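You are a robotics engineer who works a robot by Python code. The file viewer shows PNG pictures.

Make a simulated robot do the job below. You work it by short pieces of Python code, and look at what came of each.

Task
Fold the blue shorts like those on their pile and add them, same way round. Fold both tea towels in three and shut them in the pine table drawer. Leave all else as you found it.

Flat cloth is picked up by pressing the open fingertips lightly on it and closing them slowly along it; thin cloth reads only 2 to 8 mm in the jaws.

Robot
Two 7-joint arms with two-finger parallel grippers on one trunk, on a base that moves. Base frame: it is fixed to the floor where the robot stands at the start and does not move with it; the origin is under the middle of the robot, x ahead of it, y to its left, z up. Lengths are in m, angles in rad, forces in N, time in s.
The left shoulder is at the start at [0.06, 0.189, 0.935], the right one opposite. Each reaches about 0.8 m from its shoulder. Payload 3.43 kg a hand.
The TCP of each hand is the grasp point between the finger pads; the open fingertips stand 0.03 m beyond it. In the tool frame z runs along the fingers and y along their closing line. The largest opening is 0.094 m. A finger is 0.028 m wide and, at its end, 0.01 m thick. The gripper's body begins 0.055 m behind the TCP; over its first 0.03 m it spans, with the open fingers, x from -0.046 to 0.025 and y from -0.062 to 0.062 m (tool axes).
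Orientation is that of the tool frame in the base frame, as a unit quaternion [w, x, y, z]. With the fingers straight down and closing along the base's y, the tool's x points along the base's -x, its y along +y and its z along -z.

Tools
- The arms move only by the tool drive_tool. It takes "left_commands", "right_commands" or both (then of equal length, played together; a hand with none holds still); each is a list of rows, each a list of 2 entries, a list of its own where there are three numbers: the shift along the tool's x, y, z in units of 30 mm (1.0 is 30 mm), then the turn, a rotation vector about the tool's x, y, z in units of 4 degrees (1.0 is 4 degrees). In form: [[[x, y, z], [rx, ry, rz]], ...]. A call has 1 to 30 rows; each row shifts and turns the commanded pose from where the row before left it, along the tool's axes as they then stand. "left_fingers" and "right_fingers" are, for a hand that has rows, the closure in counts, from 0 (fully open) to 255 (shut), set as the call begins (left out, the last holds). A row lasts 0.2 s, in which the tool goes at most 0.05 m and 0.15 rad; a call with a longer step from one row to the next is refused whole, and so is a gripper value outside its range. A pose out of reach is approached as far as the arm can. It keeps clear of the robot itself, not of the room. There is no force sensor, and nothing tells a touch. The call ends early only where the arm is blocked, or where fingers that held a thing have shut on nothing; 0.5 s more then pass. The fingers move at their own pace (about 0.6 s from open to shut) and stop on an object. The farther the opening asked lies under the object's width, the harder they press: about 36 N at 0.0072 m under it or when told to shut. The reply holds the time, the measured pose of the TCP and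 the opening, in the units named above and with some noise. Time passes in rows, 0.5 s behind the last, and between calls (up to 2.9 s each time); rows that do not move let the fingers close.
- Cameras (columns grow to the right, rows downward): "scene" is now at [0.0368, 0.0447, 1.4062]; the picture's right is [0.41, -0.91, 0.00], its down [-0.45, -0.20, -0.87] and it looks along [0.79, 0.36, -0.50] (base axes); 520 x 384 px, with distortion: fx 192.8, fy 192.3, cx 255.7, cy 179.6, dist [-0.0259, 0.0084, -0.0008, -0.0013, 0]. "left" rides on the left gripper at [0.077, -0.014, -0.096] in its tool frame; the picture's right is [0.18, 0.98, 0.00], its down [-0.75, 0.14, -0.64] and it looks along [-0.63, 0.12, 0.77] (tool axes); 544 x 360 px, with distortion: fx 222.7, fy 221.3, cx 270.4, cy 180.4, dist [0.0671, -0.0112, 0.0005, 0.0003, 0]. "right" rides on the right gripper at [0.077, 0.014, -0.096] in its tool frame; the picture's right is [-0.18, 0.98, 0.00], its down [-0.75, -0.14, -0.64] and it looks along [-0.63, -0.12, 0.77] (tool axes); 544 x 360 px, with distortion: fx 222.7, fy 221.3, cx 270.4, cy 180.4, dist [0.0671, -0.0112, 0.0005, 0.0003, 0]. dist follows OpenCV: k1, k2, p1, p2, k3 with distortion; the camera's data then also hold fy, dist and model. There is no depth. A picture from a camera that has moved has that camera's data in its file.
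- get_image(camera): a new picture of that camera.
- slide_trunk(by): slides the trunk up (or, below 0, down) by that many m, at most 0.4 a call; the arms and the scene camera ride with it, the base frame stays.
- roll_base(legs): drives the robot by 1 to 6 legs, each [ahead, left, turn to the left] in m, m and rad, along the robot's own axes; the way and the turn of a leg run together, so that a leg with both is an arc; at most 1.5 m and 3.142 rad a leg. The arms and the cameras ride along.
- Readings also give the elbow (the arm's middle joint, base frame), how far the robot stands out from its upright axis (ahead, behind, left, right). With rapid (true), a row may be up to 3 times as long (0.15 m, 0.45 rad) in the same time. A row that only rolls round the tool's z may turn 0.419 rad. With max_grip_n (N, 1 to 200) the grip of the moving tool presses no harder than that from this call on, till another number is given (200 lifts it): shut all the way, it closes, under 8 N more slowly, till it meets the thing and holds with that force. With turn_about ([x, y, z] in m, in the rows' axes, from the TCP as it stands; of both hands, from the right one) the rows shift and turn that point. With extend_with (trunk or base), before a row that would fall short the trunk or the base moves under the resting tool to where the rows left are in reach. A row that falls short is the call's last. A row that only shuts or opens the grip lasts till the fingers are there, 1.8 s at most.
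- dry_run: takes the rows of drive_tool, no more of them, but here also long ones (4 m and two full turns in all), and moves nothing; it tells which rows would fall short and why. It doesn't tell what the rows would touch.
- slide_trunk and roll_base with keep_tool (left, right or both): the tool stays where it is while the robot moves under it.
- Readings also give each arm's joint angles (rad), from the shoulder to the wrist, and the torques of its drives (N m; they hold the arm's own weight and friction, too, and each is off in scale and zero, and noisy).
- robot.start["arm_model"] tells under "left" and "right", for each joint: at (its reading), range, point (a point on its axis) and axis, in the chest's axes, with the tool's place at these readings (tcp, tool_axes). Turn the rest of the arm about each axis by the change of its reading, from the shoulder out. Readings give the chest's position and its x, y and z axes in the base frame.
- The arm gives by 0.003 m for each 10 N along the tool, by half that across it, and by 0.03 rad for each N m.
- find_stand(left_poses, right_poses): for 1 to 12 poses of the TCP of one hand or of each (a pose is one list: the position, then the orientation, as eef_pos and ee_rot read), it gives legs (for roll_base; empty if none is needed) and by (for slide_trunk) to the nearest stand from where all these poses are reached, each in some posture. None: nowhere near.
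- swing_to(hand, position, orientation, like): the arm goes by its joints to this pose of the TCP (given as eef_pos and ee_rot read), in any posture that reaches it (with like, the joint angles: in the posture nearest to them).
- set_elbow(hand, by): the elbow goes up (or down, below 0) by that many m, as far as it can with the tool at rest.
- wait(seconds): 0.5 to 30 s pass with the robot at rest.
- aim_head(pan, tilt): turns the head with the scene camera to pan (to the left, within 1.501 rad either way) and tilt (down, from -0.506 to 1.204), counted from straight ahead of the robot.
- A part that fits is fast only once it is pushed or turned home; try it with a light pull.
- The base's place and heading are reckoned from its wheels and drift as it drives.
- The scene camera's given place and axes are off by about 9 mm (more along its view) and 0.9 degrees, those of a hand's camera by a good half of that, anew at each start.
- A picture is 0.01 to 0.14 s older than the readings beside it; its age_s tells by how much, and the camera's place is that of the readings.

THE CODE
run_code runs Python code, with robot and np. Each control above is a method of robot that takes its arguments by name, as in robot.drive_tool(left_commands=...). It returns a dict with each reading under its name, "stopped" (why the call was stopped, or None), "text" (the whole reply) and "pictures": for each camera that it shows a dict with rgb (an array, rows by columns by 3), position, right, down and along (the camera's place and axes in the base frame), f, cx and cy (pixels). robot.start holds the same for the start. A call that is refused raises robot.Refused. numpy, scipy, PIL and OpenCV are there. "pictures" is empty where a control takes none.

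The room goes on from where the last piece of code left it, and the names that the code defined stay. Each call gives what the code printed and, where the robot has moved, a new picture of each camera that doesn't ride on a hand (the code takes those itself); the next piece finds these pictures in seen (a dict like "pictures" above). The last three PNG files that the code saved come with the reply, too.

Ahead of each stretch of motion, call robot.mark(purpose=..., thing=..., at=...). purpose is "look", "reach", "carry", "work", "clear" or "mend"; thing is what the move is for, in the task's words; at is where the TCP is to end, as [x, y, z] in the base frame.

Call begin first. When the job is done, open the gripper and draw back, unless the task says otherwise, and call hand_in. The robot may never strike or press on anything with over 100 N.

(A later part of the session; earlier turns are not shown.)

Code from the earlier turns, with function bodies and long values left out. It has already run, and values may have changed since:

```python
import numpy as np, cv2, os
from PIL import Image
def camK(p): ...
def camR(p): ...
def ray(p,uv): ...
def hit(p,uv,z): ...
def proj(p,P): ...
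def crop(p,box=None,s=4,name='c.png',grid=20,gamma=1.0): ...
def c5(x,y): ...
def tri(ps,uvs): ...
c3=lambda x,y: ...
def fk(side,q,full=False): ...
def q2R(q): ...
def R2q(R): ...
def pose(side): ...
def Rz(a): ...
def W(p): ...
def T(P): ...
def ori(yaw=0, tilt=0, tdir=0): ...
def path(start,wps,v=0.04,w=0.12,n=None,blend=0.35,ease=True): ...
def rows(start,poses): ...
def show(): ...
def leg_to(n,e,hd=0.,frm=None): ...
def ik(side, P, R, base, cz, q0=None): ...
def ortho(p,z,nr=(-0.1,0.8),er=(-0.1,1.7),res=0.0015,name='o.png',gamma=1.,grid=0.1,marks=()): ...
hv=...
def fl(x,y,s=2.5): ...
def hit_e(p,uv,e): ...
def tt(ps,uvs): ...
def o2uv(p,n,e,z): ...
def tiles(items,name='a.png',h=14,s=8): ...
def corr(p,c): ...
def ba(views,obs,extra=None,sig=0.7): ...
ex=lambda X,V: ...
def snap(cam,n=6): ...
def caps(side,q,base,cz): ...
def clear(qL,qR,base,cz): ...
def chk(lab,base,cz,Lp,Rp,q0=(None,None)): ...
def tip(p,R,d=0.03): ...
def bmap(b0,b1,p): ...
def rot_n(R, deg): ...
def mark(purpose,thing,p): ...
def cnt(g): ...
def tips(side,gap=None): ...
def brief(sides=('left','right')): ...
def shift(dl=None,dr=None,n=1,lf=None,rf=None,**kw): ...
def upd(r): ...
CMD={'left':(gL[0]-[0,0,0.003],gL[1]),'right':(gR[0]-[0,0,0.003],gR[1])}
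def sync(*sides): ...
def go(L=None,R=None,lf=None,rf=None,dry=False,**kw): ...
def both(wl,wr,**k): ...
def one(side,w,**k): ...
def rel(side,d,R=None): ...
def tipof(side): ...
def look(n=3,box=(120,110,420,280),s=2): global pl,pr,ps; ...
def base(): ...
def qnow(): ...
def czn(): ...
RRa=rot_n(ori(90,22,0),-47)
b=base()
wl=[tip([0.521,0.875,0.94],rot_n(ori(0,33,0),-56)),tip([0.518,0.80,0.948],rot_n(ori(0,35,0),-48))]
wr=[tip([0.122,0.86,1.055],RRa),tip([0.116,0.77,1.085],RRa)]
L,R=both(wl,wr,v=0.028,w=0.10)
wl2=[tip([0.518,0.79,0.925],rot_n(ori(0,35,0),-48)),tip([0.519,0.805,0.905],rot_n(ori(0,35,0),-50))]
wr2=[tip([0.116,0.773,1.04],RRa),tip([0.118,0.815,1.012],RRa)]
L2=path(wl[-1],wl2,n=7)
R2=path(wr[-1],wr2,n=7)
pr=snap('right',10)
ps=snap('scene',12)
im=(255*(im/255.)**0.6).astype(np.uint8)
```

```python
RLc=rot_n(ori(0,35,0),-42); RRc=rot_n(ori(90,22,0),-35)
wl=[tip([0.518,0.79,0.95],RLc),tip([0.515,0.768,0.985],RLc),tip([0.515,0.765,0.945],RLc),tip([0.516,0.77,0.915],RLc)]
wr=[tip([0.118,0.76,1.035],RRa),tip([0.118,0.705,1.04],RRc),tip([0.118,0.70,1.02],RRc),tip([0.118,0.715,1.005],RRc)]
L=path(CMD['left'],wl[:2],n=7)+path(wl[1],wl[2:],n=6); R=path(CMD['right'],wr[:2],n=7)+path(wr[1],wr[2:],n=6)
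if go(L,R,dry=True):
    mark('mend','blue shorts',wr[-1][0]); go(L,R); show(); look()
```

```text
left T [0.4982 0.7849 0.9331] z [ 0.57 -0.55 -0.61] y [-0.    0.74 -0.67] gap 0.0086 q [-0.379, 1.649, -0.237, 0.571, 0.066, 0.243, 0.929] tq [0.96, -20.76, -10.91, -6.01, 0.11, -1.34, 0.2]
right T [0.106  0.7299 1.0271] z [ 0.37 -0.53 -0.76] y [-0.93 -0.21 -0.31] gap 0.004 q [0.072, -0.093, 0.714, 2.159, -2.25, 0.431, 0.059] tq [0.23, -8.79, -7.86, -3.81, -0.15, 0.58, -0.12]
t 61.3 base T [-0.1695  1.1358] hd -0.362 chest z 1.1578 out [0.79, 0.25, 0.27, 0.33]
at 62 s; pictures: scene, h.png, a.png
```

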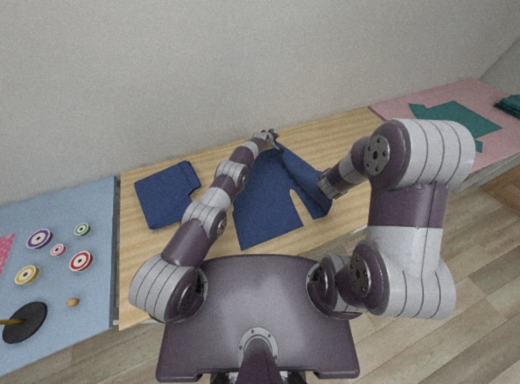

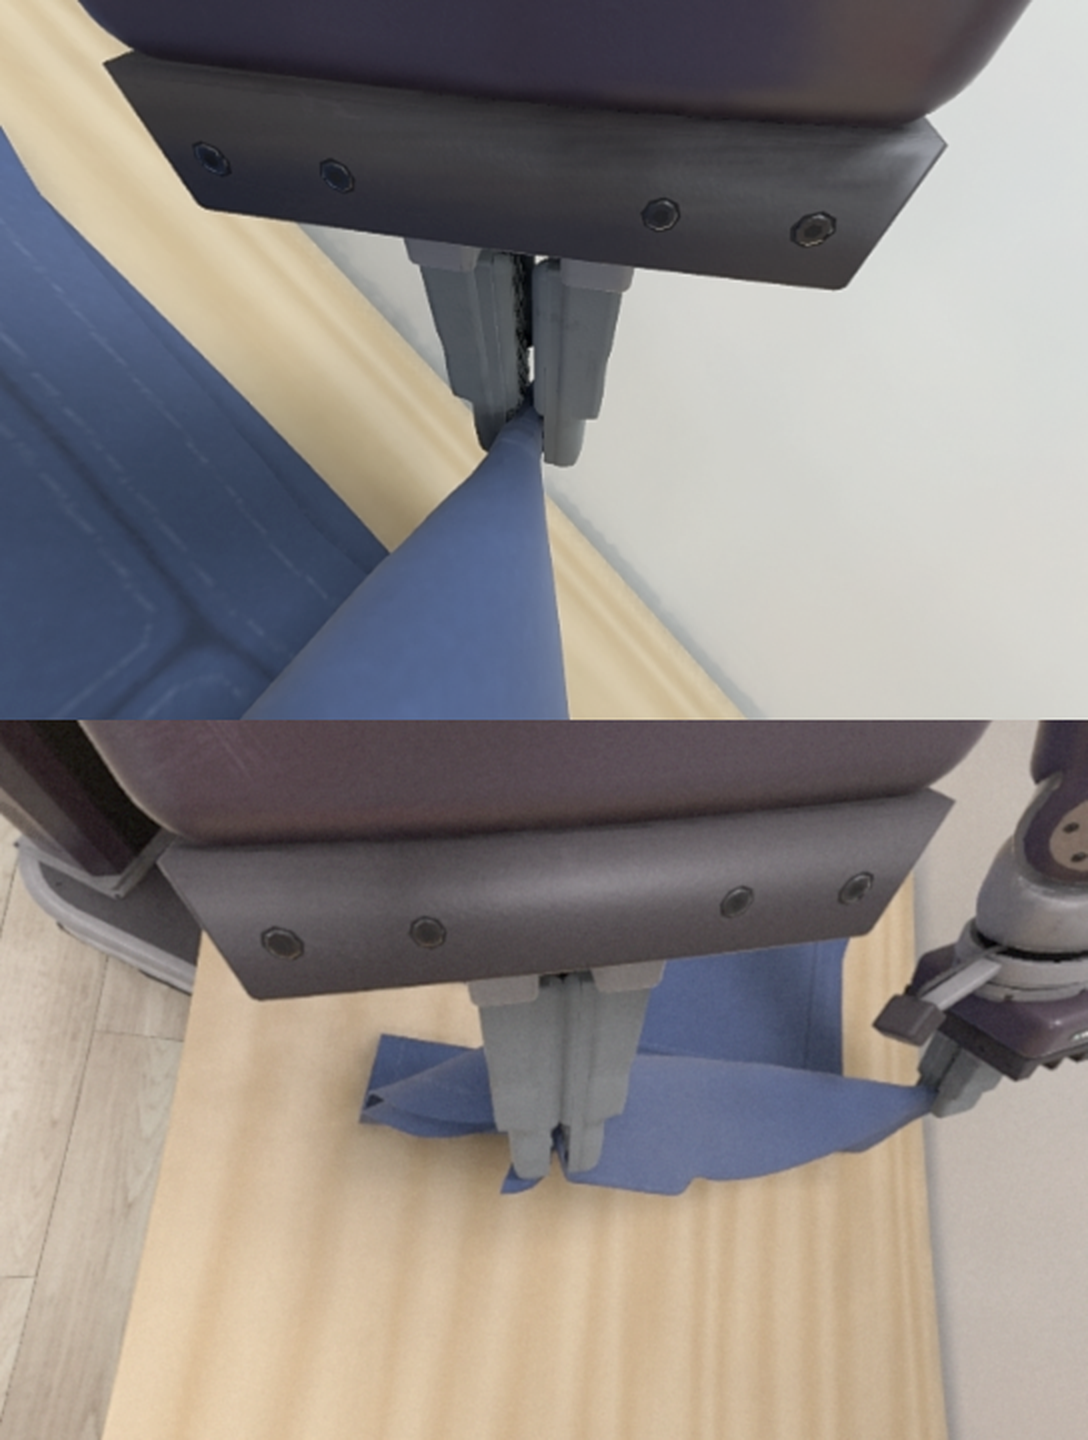

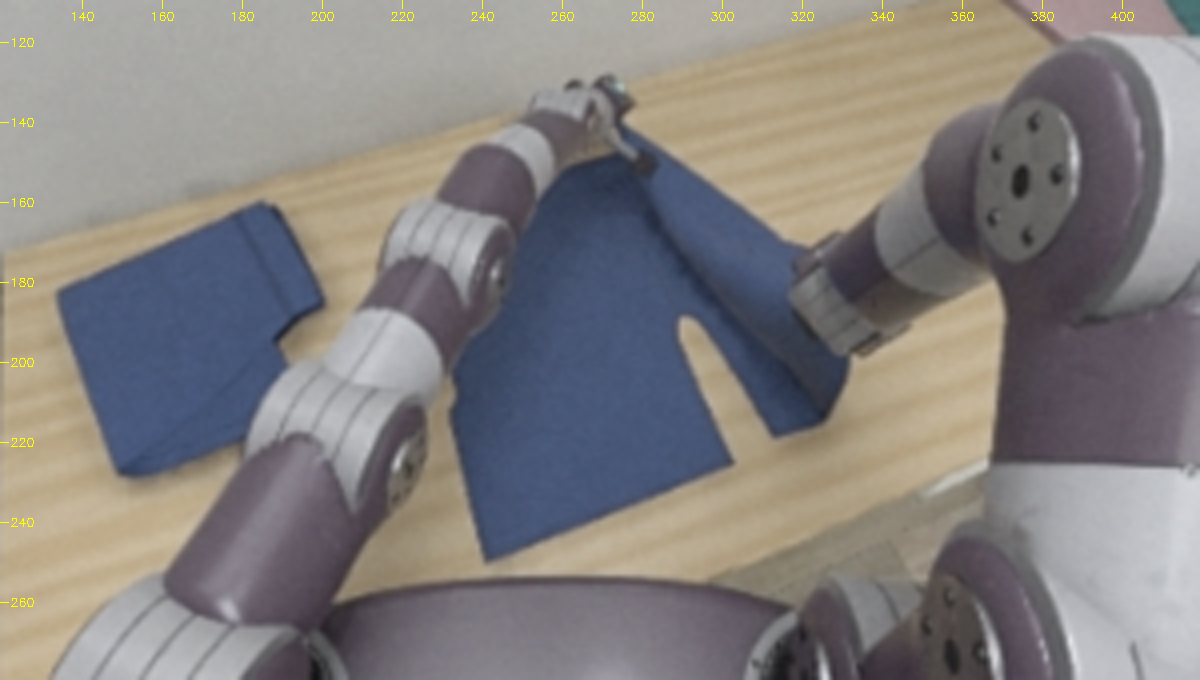

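```python
def lowest(P,R):
    pts=[[x,y,z] for x in (-0.046,0.025) for y in (-0.062,0.062) for z in (-0.055,-0.085)]+[[x,y,-0.12] for x in (-0.05,0.04) for y in (-0.072,0.072)]+[[0.077+a,b,-0.096+c] for a in (-.02,.02) for b in (-.035,.035) for c in (-.015,.015)]
    return (P+np.array(pts)@R.T)[:,2].min()
RLd=rot_n(ori(0,33,0),-52)
wl=[tip([0.517,0.80,0.912],RLc),tip([0.519,0.84,0.893],rot_n(ori(0,33,0),-48)),tip([0.521,0.885,0.872],RLd)]
wr=[tip([0.118,0.785,1.048],rot_n(ori(90,22,0),-42)),tip([0.12,0.86,1.012],RRa),tip([0.121,0.945,0.945],rot_n(ori(90,22,0),-42))]
print([lowest(*w) for w in wl]); chk('b',base(),czn(),wl[-1],wr[-1],qnow())
L=path(CMD['left'],wl[:1],n=5,ease=False)+path(wl[0],wl[1:],n=11,ease=False); R=path(CMD['right'],wr[:1],n=5,ease=False)+path(wr[0],wr[1:],n=11,ease=False)
if go(L,R,dry=True):
    mark('work','blue shorts',wr[-1][0]); go(L,R); show(); look(); _=ortho(pr,0.828,(-0.05,0.65),(0.7,1.2),0.0007,'o.png',grid=0.05,gamma=0.7)
```

```text
[np.float64(0.9116012746428701), np.float64(0.8855144670082391), np.float64(0.8586491600106974)]
b L err 0.000 0.00 [-0.15  1.14  0.98  0.03  1.59  0.31 -0.62] R err 0.000 0.00 [-0.98  0.29  0.69  2.04 -1.38  0.83  0.22] clear (0.038, 0.022)
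left T [0.5036 0.9035 0.8877] z [ 0.55 -0.66 -0.51] y [ 0.    0.61 -0.79] gap 0.0086 q [-0.157, 1.126, 0.988, 0.031, 1.585, 0.305, -0.607] tq [0.61, -17.59, -8.77, -6.0, 0.38, -0.08, 0.29]
right T [0.1102 0.9634 0.9659] z [ 0.37 -0.62 -0.69] y [-0.93 -0.25 -0.28] gap 0.004 q [-0.977, 0.298, 0.651, 2.068, -1.386, 0.829, 0.229] tq [-0.23, -10.35, -6.77, -1.44, -0.06, 0.81, -0.05]
t 66.6 base T [-0.1695  1.1358] hd -0.362 chest z 1.1553 out [0.75, 0.25, 0.26, 0.28]
at 67 s; pictures: scene, h.png, a.png, o.png
```

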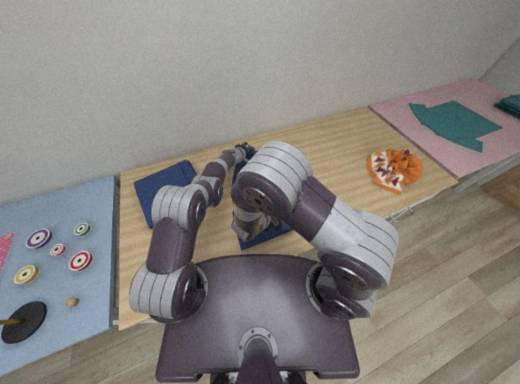

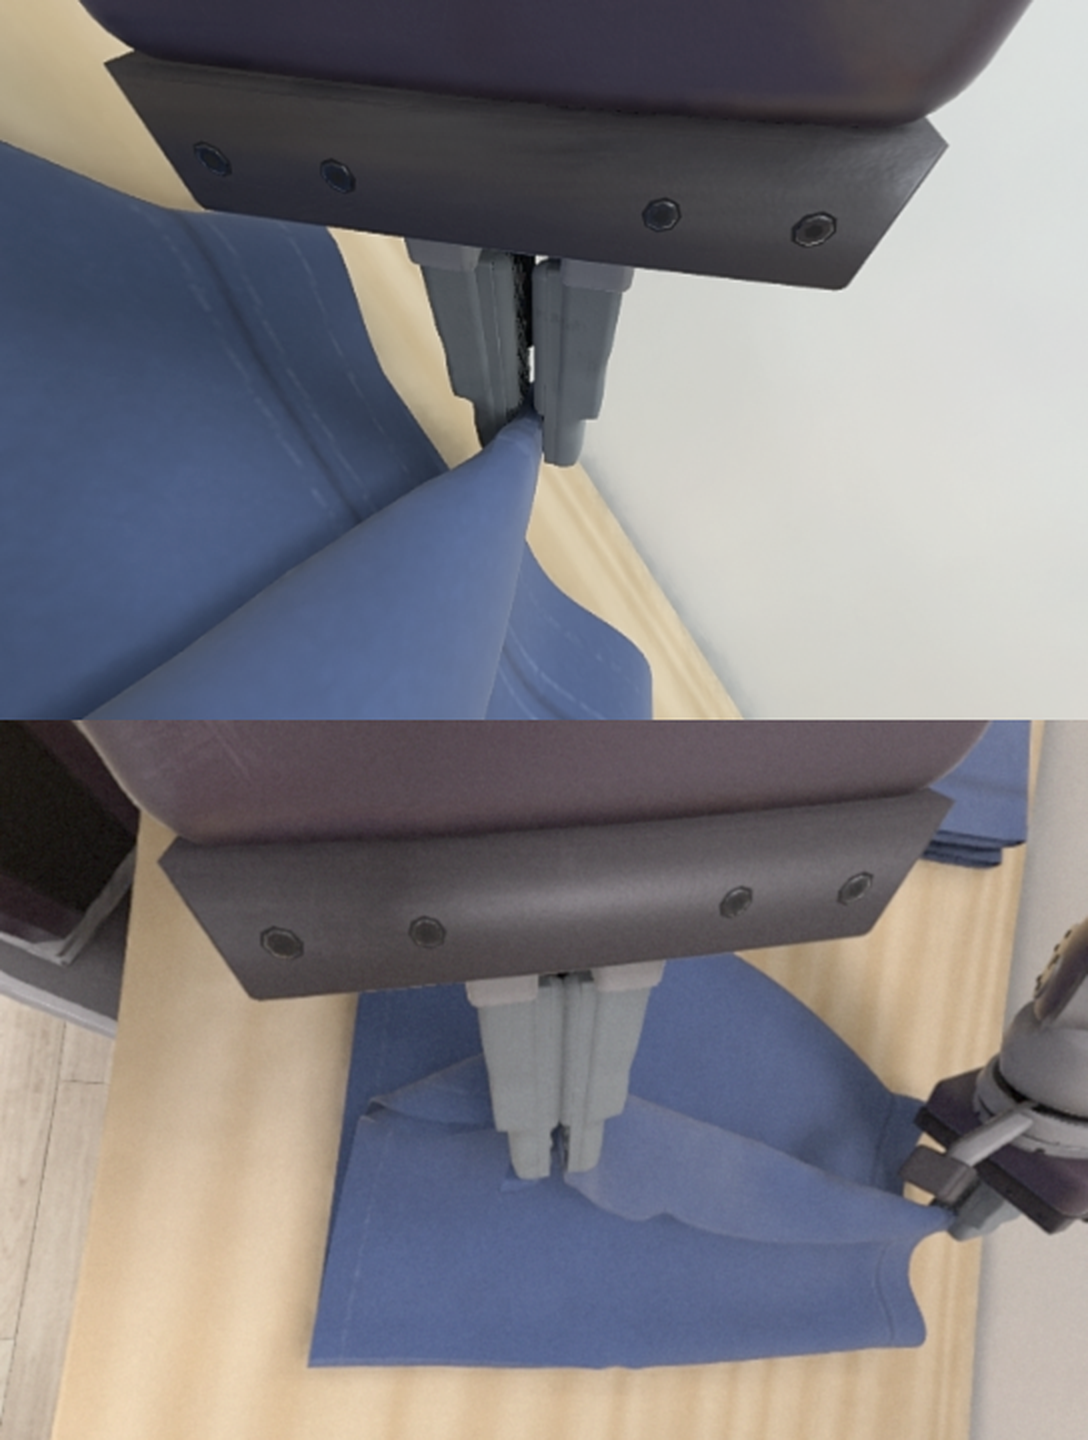

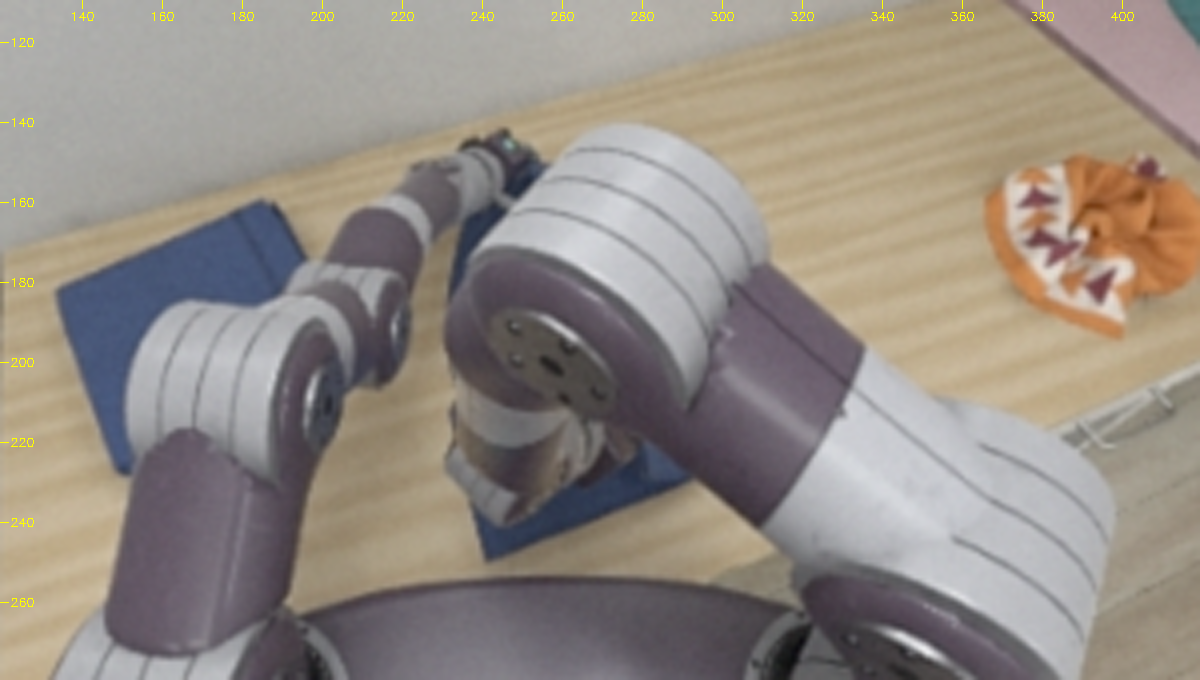

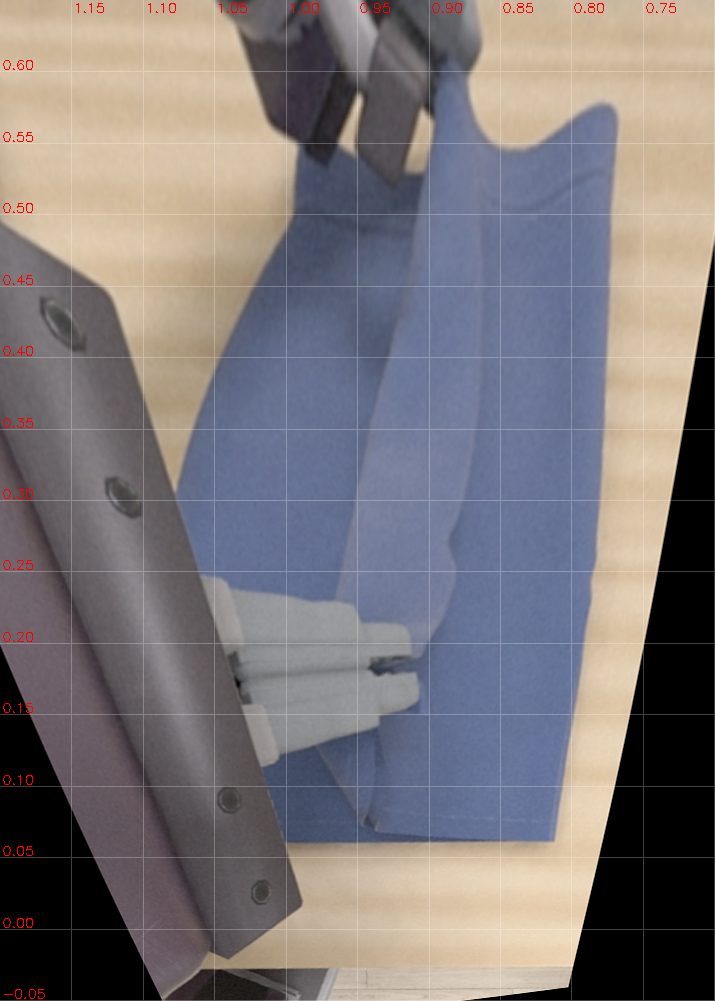

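```python
wl=[tip([0.522,0.912,0.862],RLd),tip([0.523,0.935,0.856],rot_n(ori(0,33,0),-55))]
wr=[tip([0.122,1.015,0.897],rot_n(ori(90,12,0),-24)),tip([0.122,1.075,0.858],rot_n(ori(90,3,0),-12))]
print([lowest(*w) for w in wl]); q=chk('b',base(),czn(),wl[0],wr[0],qnow()); chk('b',base(),czn(),wl[1],wr[1],q)
L,R=both(wl,wr,v=0.018,w=0.09)
if go(L,R,dry=True):
    mark('work','blue shorts',wr[-1][0]); go(L,R); show(); look(); _=ortho(pr,0.828,(-0.05,0.65),(0.7,1.2),0.0007,'o.png',grid=0.05,gamma=0.7)
```

```text
[np.float64(0.8486491600106973), np.float64(0.8382913127629875)]
b L err 0.000 0.00 [-0.11  1.1   1.06  0.03  1.67  0.35 -0.73] R err 0.000 0.00 [-0.95  0.44  0.51  1.98 -1.08  0.53  0.01] clear (0.013, 0.046)
b L err 0.000 0.00 [-0.05  1.09  1.11  0.03  1.8   0.44 -0.87] R err 0.000 0.00 [-0.93  0.64  0.36  1.9  -0.59  0.38 -0.45] clear (-0.006, 0.051)
left T [0.5061 0.9556 0.8702] z [ 0.54 -0.69 -0.48] y [-0.    0.57 -0.82] gap 0.0086 q [-0.052, 1.066, 1.04, 0.182, 1.916, 0.45, -0.993] tq [1.08, -17.95, -8.83, -5.71, 0.61, 0.36, 0.25]
right T [0.1221 1.0818 0.8876] z [ 0.06 -0.21 -0.98] y [-1.   -0.01 -0.05] gap 0.004 q [-0.929, 0.586, 0.443, 1.847, -0.583, 0.387, -0.461] tq [-0.56, -13.63, -7.05, -1.64, 0.06, 0.02, -0.07]
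t 69.2 base T [-0.1695  1.1358] hd -0.362 chest z 1.1559 out [0.73, 0.25, 0.26, 0.28]
at 69 s; pictures: scene, h.png, a.png, o.png
```

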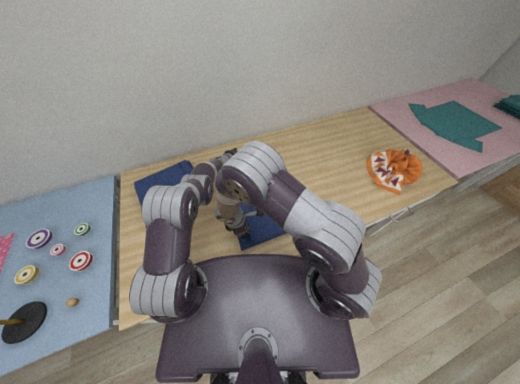

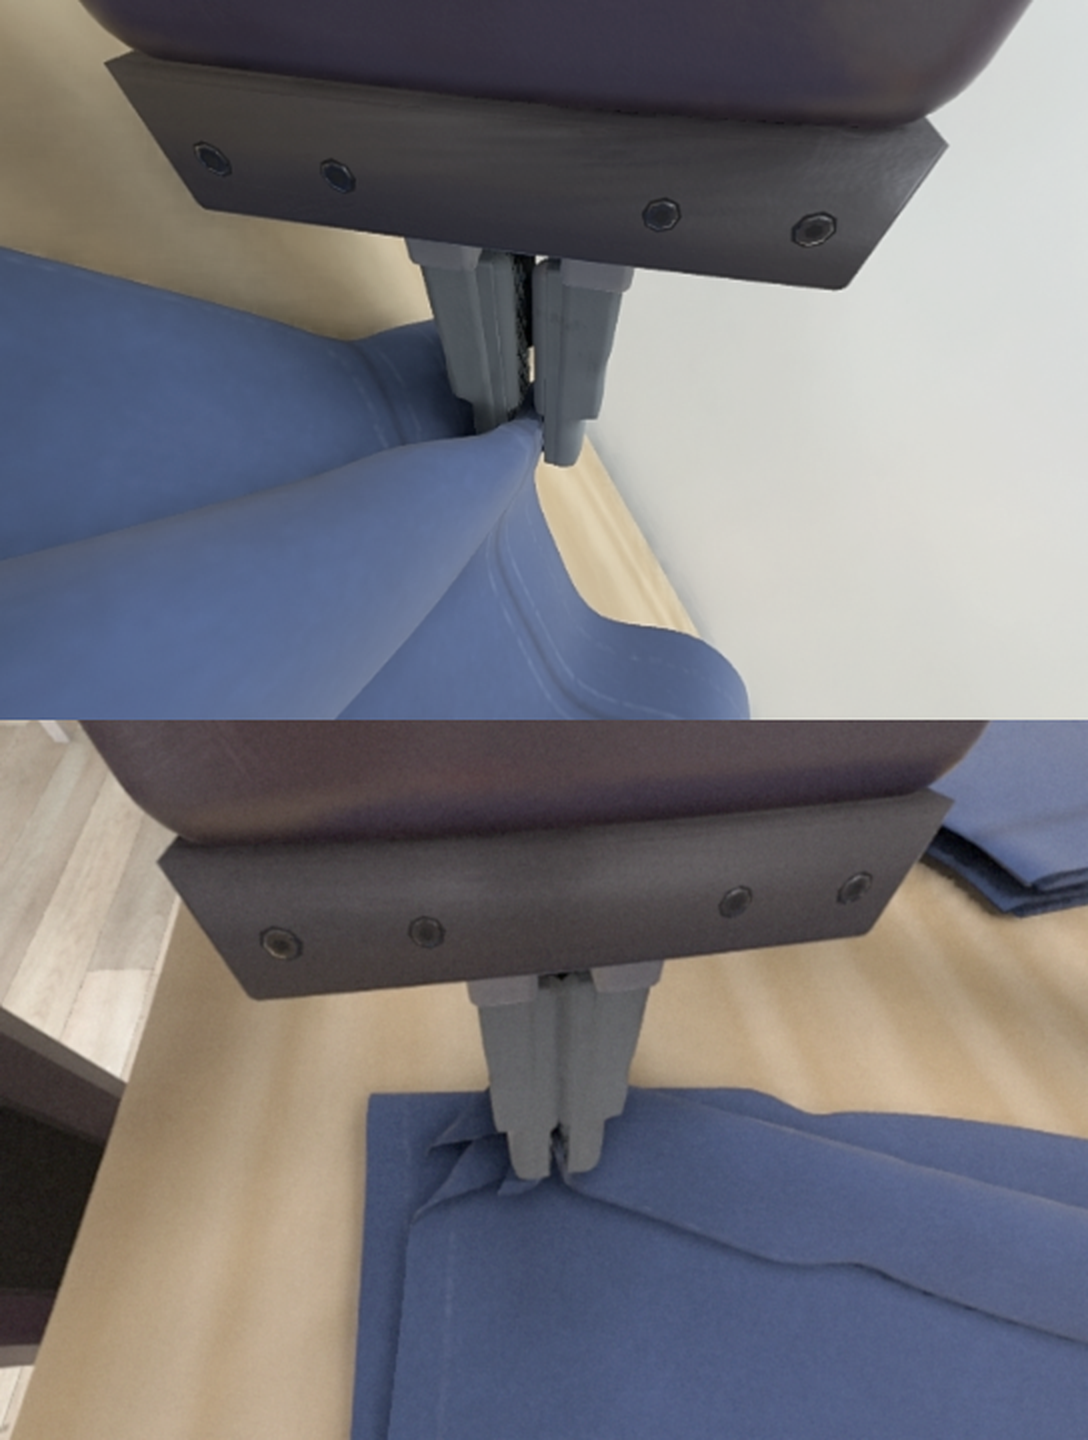

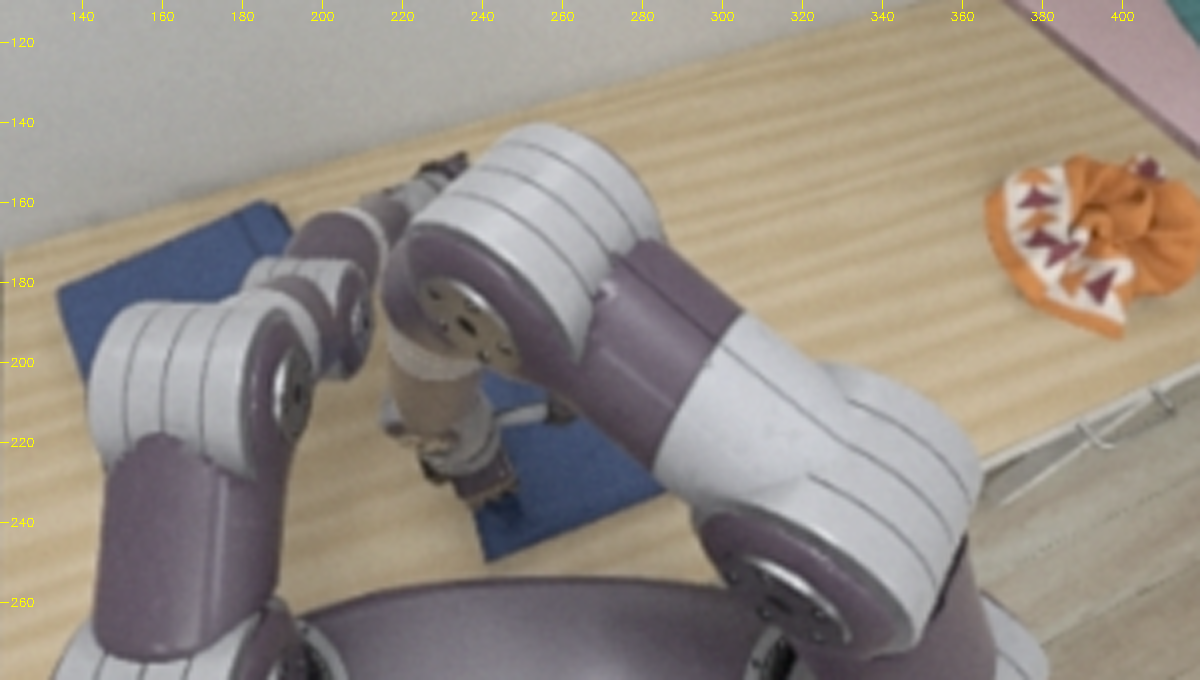

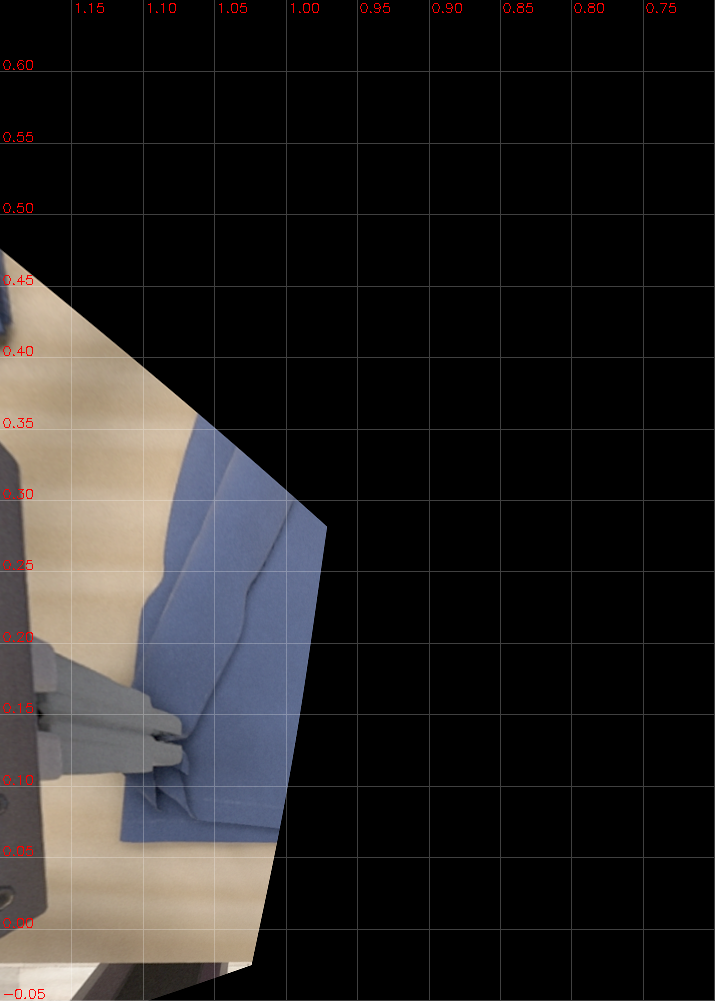

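```python
RLe=CMD['left'][1]; RRe=CMD['right'][1]
mark('clear','blue shorts',W([0.45,1.08,0.99]))
L=[CMD['left']]*3; R=[CMD['right']]*3
wl=[tip([0.515,0.975,0.88],RLe),tip([0.48,1.08,0.96],rot_n(ori(0,30,0),-35))]
wr=[tip([0.122,1.078,0.90],RRe),tip([0.14,1.04,0.97],ori(80,10,0))]
a,b=both(wl,wr,v=0.025,w=0.1)
if go(L+a,R+b,dry=True):
    go(L+a,R+b,lf=cnt(0.045),rf=cnt(0.06)); show(); look()
```

```text
left T [0.4645 1.0949 0.9817] z [ 0.5  -0.49 -0.71] y [-0.    0.82 -0.57] gap 0.0446 q [0.134, 0.297, 1.143, 0.932, 1.401, 0.382, -0.848] tq [0.26, -13.71, -9.42, -4.77, 0.3, -0.05, 0.26]
right T [0.1355 1.0405 0.9991] z [ 0.18 -0.   -0.98] y [-0.97  0.17 -0.18] gap 0.06 q [-0.707, 0.234, 0.333, 2.128, -0.216, 0.283, -0.855] tq [-0.37, -10.63, -7.71, -3.75, 0.03, -0.17, -0.1]
t 72.5 base T [-0.1695  1.1358] hd -0.362 chest z 1.1604 out [0.65, 0.25, 0.29, 0.28]
at 72 s; pictures: scene, h.png, a.png
```

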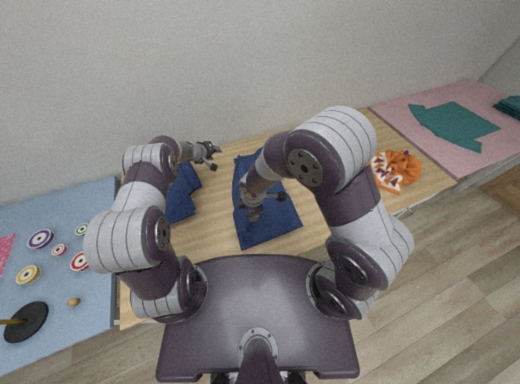

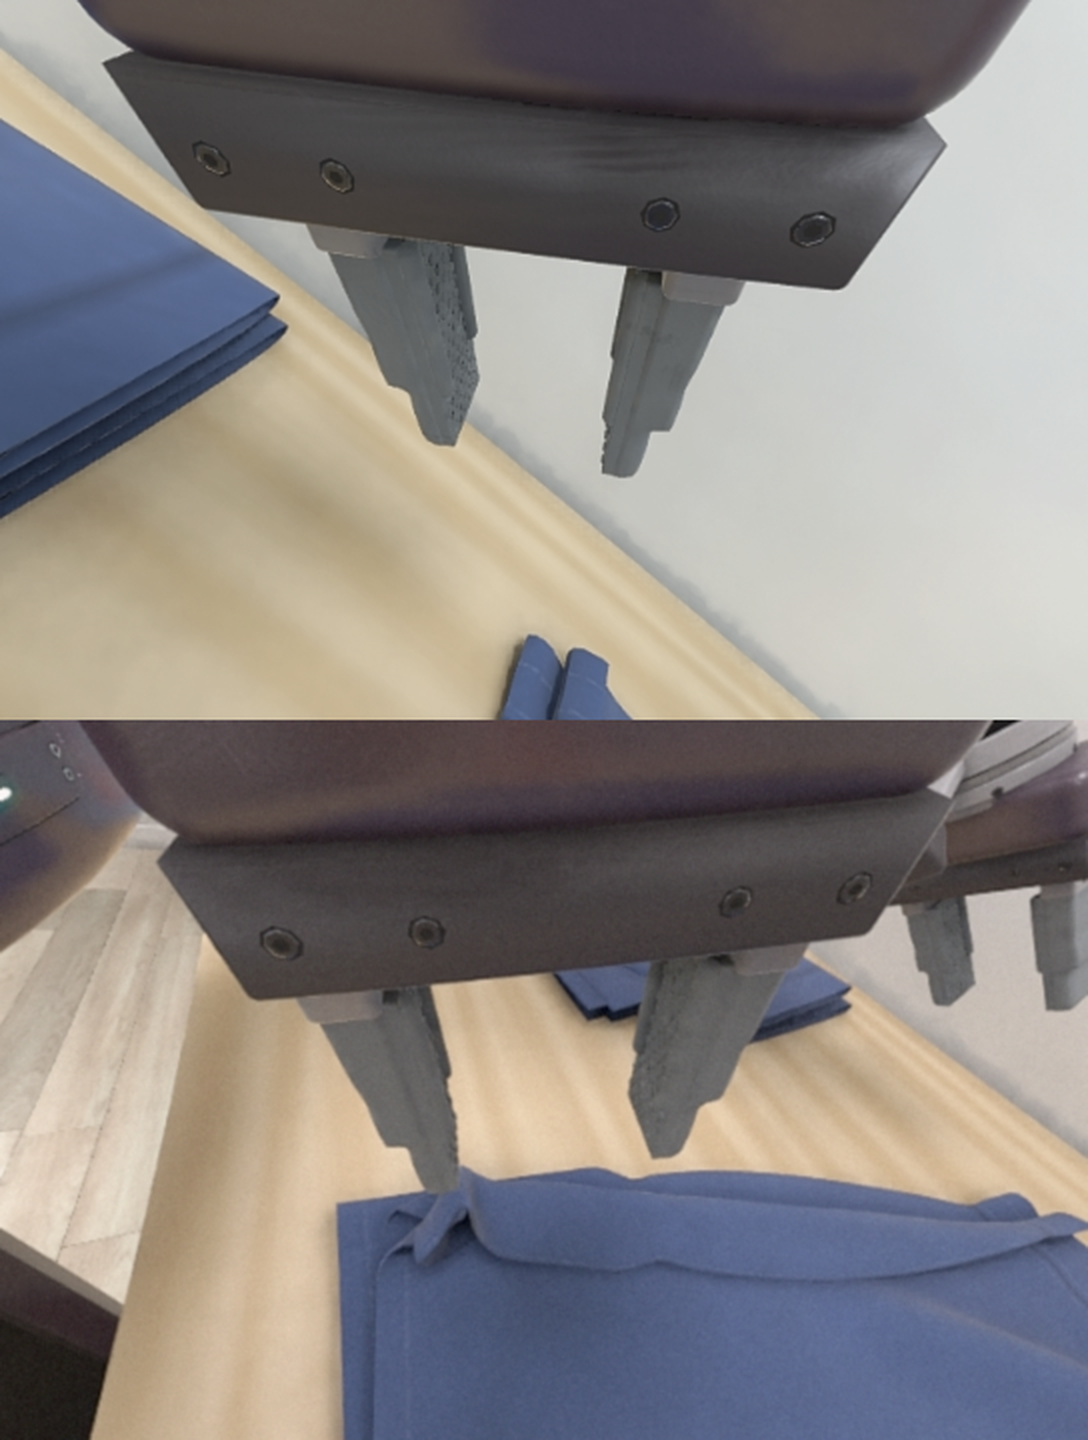

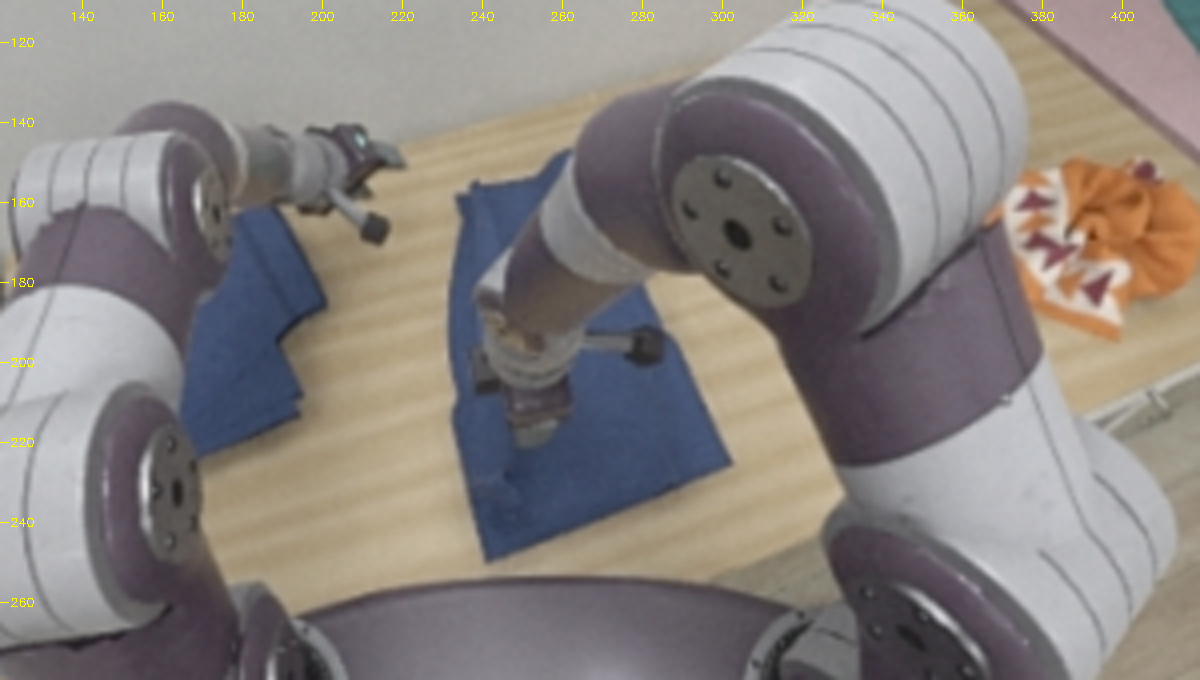

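```python
pr=snap('right',8)
def enh(im,lo=20,hi=170): return np.clip((im.astype(float)-lo)/(hi-lo)*255,0,255).astype(np.uint8)
im=enh(pr['rgb'][::-1,::-1][200:360,140:544])
Image.fromarray(cv2.resize(im,None,fx=3.6,fy=3.6,interpolation=cv2.INTER_CUBIC)).save('b.png')
_=ortho(pr,0.832,(0.0,0.62),(0.85,1.2),0.0006,'o.png',grid=0.05,gamma=0.7)
```

```text
at 72 s; pictures: b.png, o.png
```

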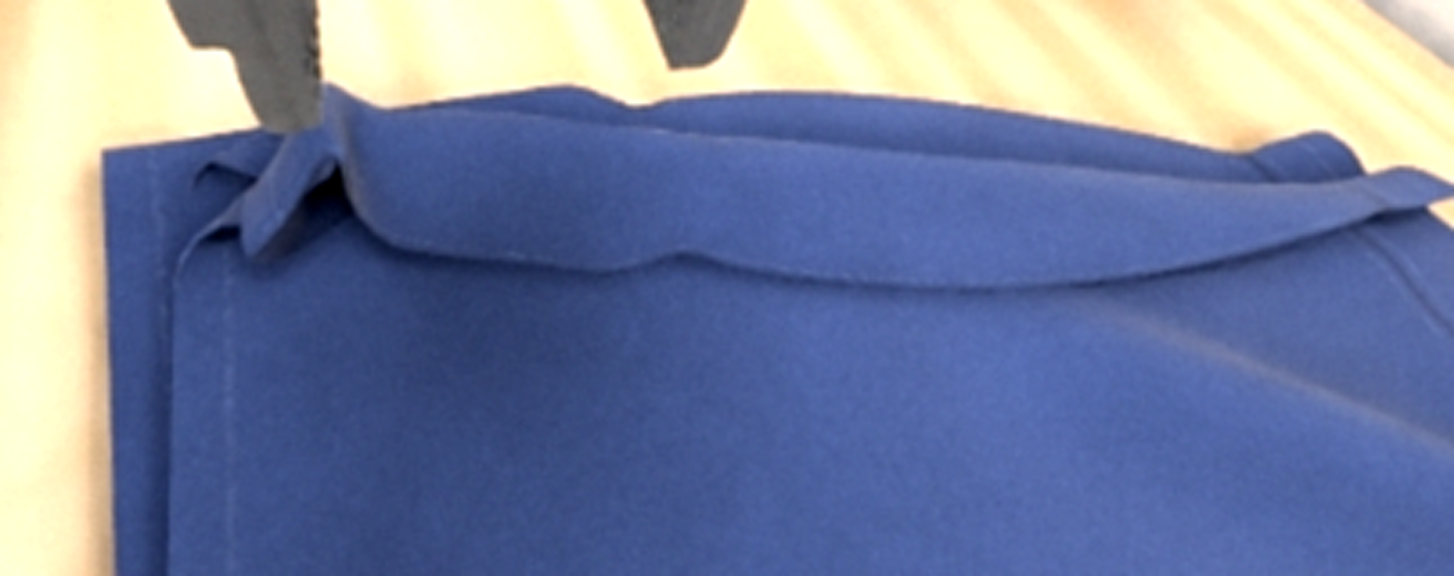

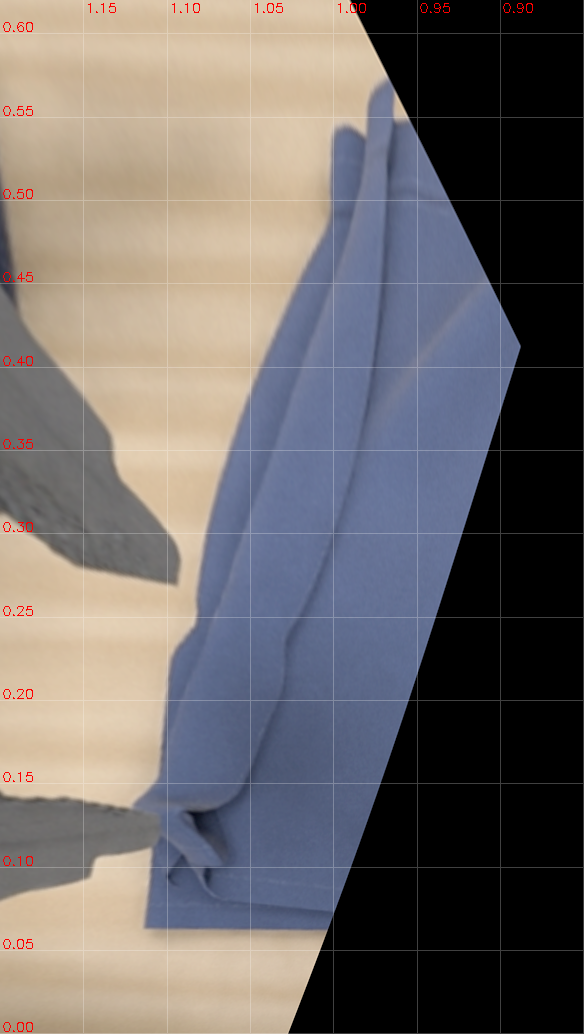

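```python
Rv=ori(90)
w1=[tip([0.135,1.0,0.88],Rv),tip([0.135,1.005,0.8305],Rv)]
w2=[tip([0.133,1.08,0.8295],Rv),tip([0.125,1.155,0.828],Rv)]
w3=[tip([0.15,1.15,0.88],Rv),tip([0.22,1.04,0.92],ori(90,5,0))]
chk('b',base(),czn(),CMD['left'],w2[-1],qnow())
R=one('right',w1,v=0.03)+path(w1[-1],w2,v=0.018,blend=0)+path(w2[-1],w3,v=0.035)
if go(None,R,dry=True):
    mark('mend','blue shorts',w2[-1][0]); go(None,R,rf=cnt(0.06)); show(); look()
```

```text
b L err 0.000 0.00 [ 0.14  0.3   1.15  0.92  1.41  0.39 -0.86] R err 0.000 0.00 [-0.98  0.76  0.36  1.74  0.    0.28 -0.95] clear (0.031, 0.057)
left T [0.4646 1.0943 0.9815] z [ 0.5  -0.49 -0.71] y [-0.    0.82 -0.57] gap 0.0446 q [0.133, 0.295, 1.145, 0.932, 1.4, 0.382, -0.846] tq [0.57, -13.38, -9.5, -5.11, 0.4, 0.02, 0.28]
right T [0.2172 1.0396 0.9502] z [ 0.09  0.   -1.  ] y [-1.    0.   -0.09] gap 0.06 q [-0.62, 0.576, 0.279, 1.765, -0.049, 0.436, -1.271] tq [0.15, -14.86, -8.49, -3.66, 0.05, -0.25, -0.09]
t 78.5 base T [-0.1695  1.1358] hd -0.362 chest z 1.1604 out [0.65, 0.25, 0.29, 0.28]
at 79 s; pictures: scene, h.png, a.png
```

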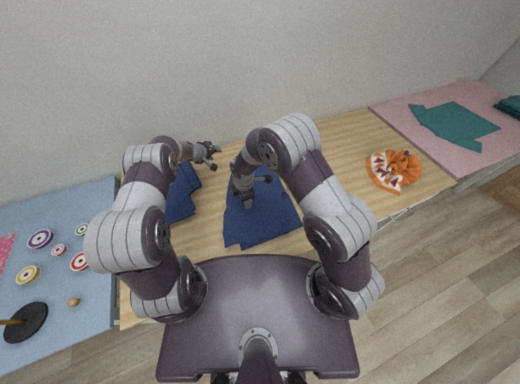

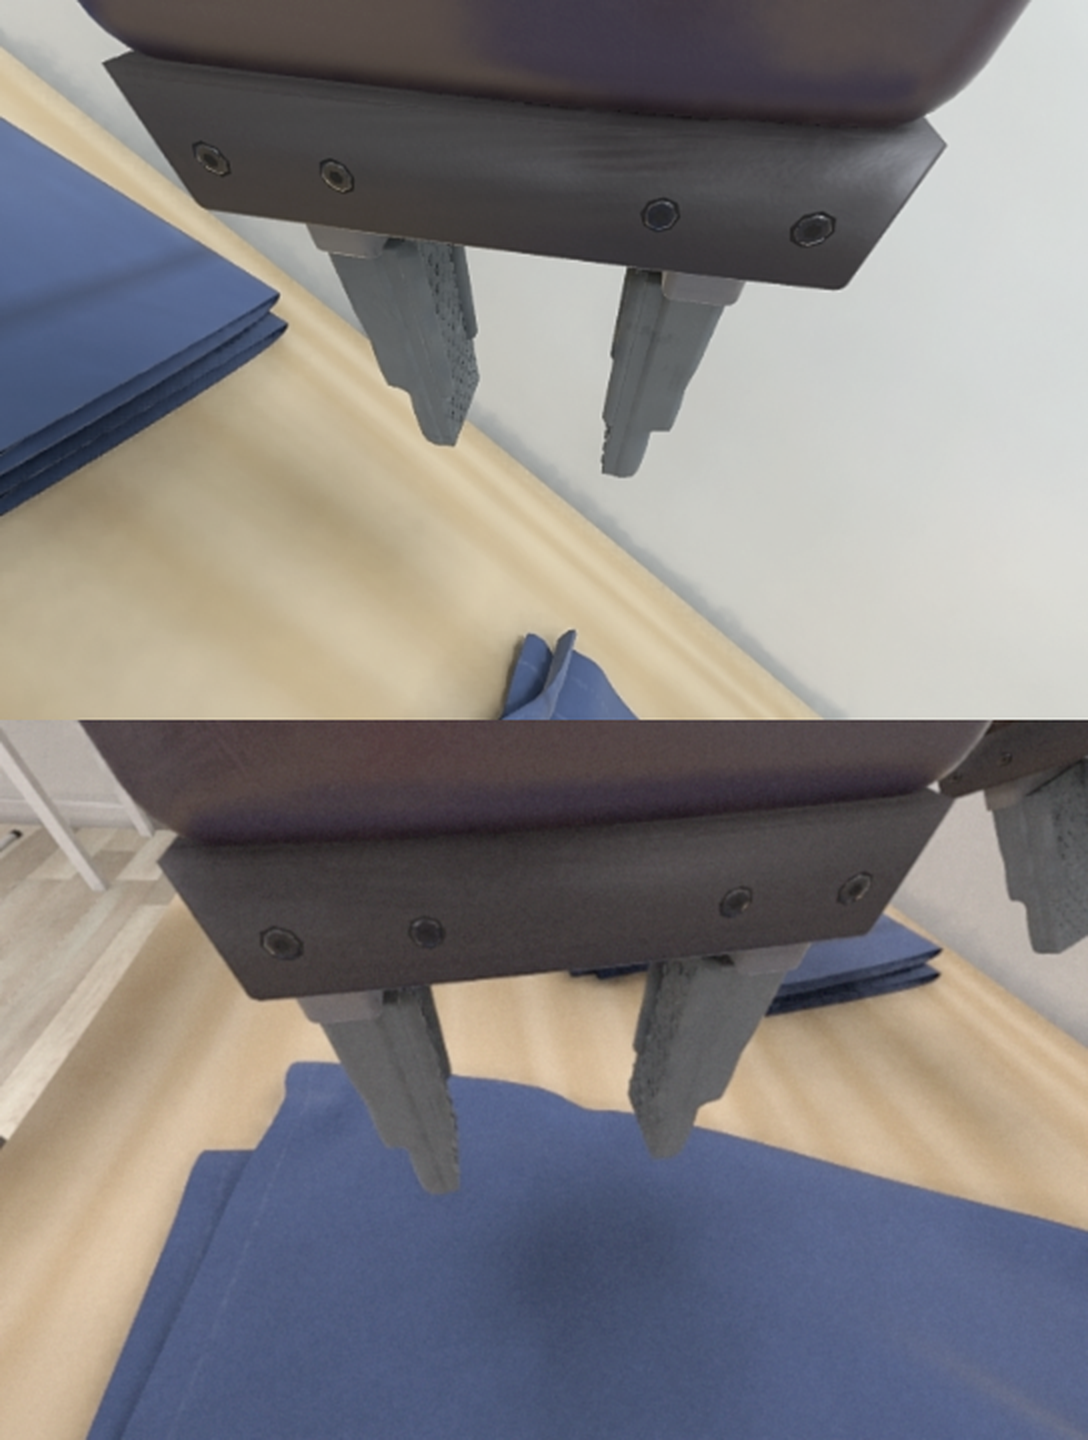

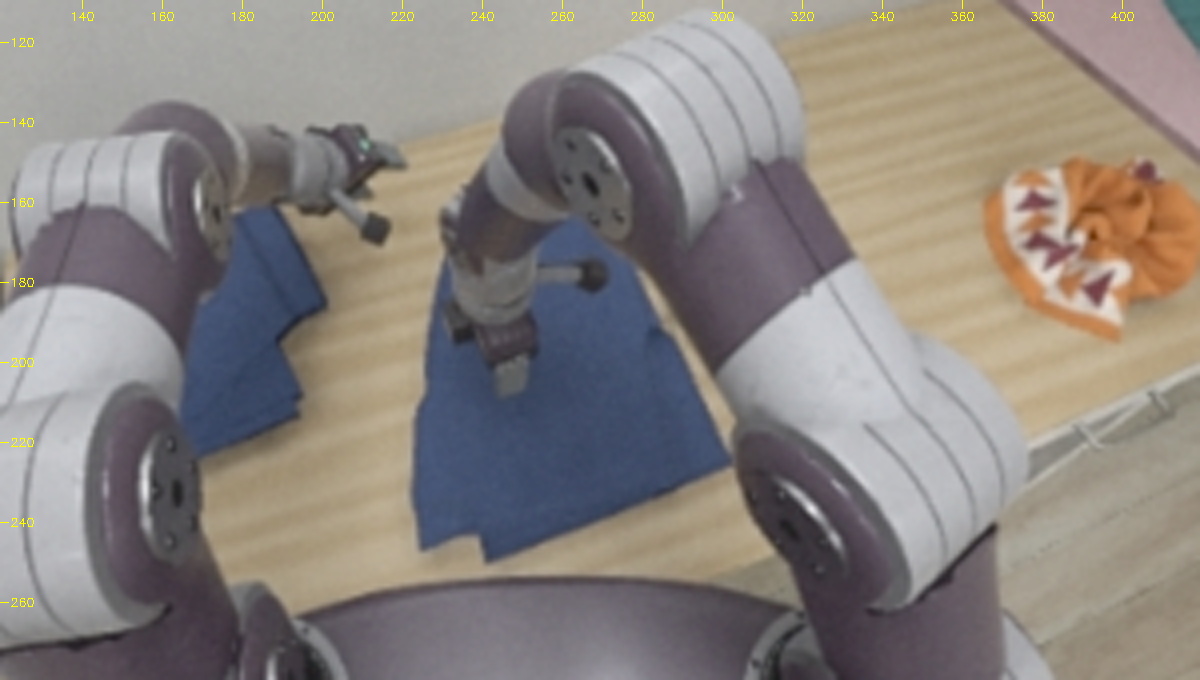

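```python
ps=snap('scene',16); pr=snap('right',8)
ps2=dict(ps); ps2['rgb']=enh(ps['rgb'],30,140)
_=ortho(ps2,0.828,(-0.05,0.65),(0.7,1.3),0.0007,'o.png',grid=0.05)
pr2=dict(pr); pr2['rgb']=enh(pr['rgb'],30,170)
_=ortho(pr2,0.828,(-0.05,0.65),(0.7,1.3),0.0007,'b.png',grid=0.05)
```

```text
at 79 s; pictures: o.png, b.png
```

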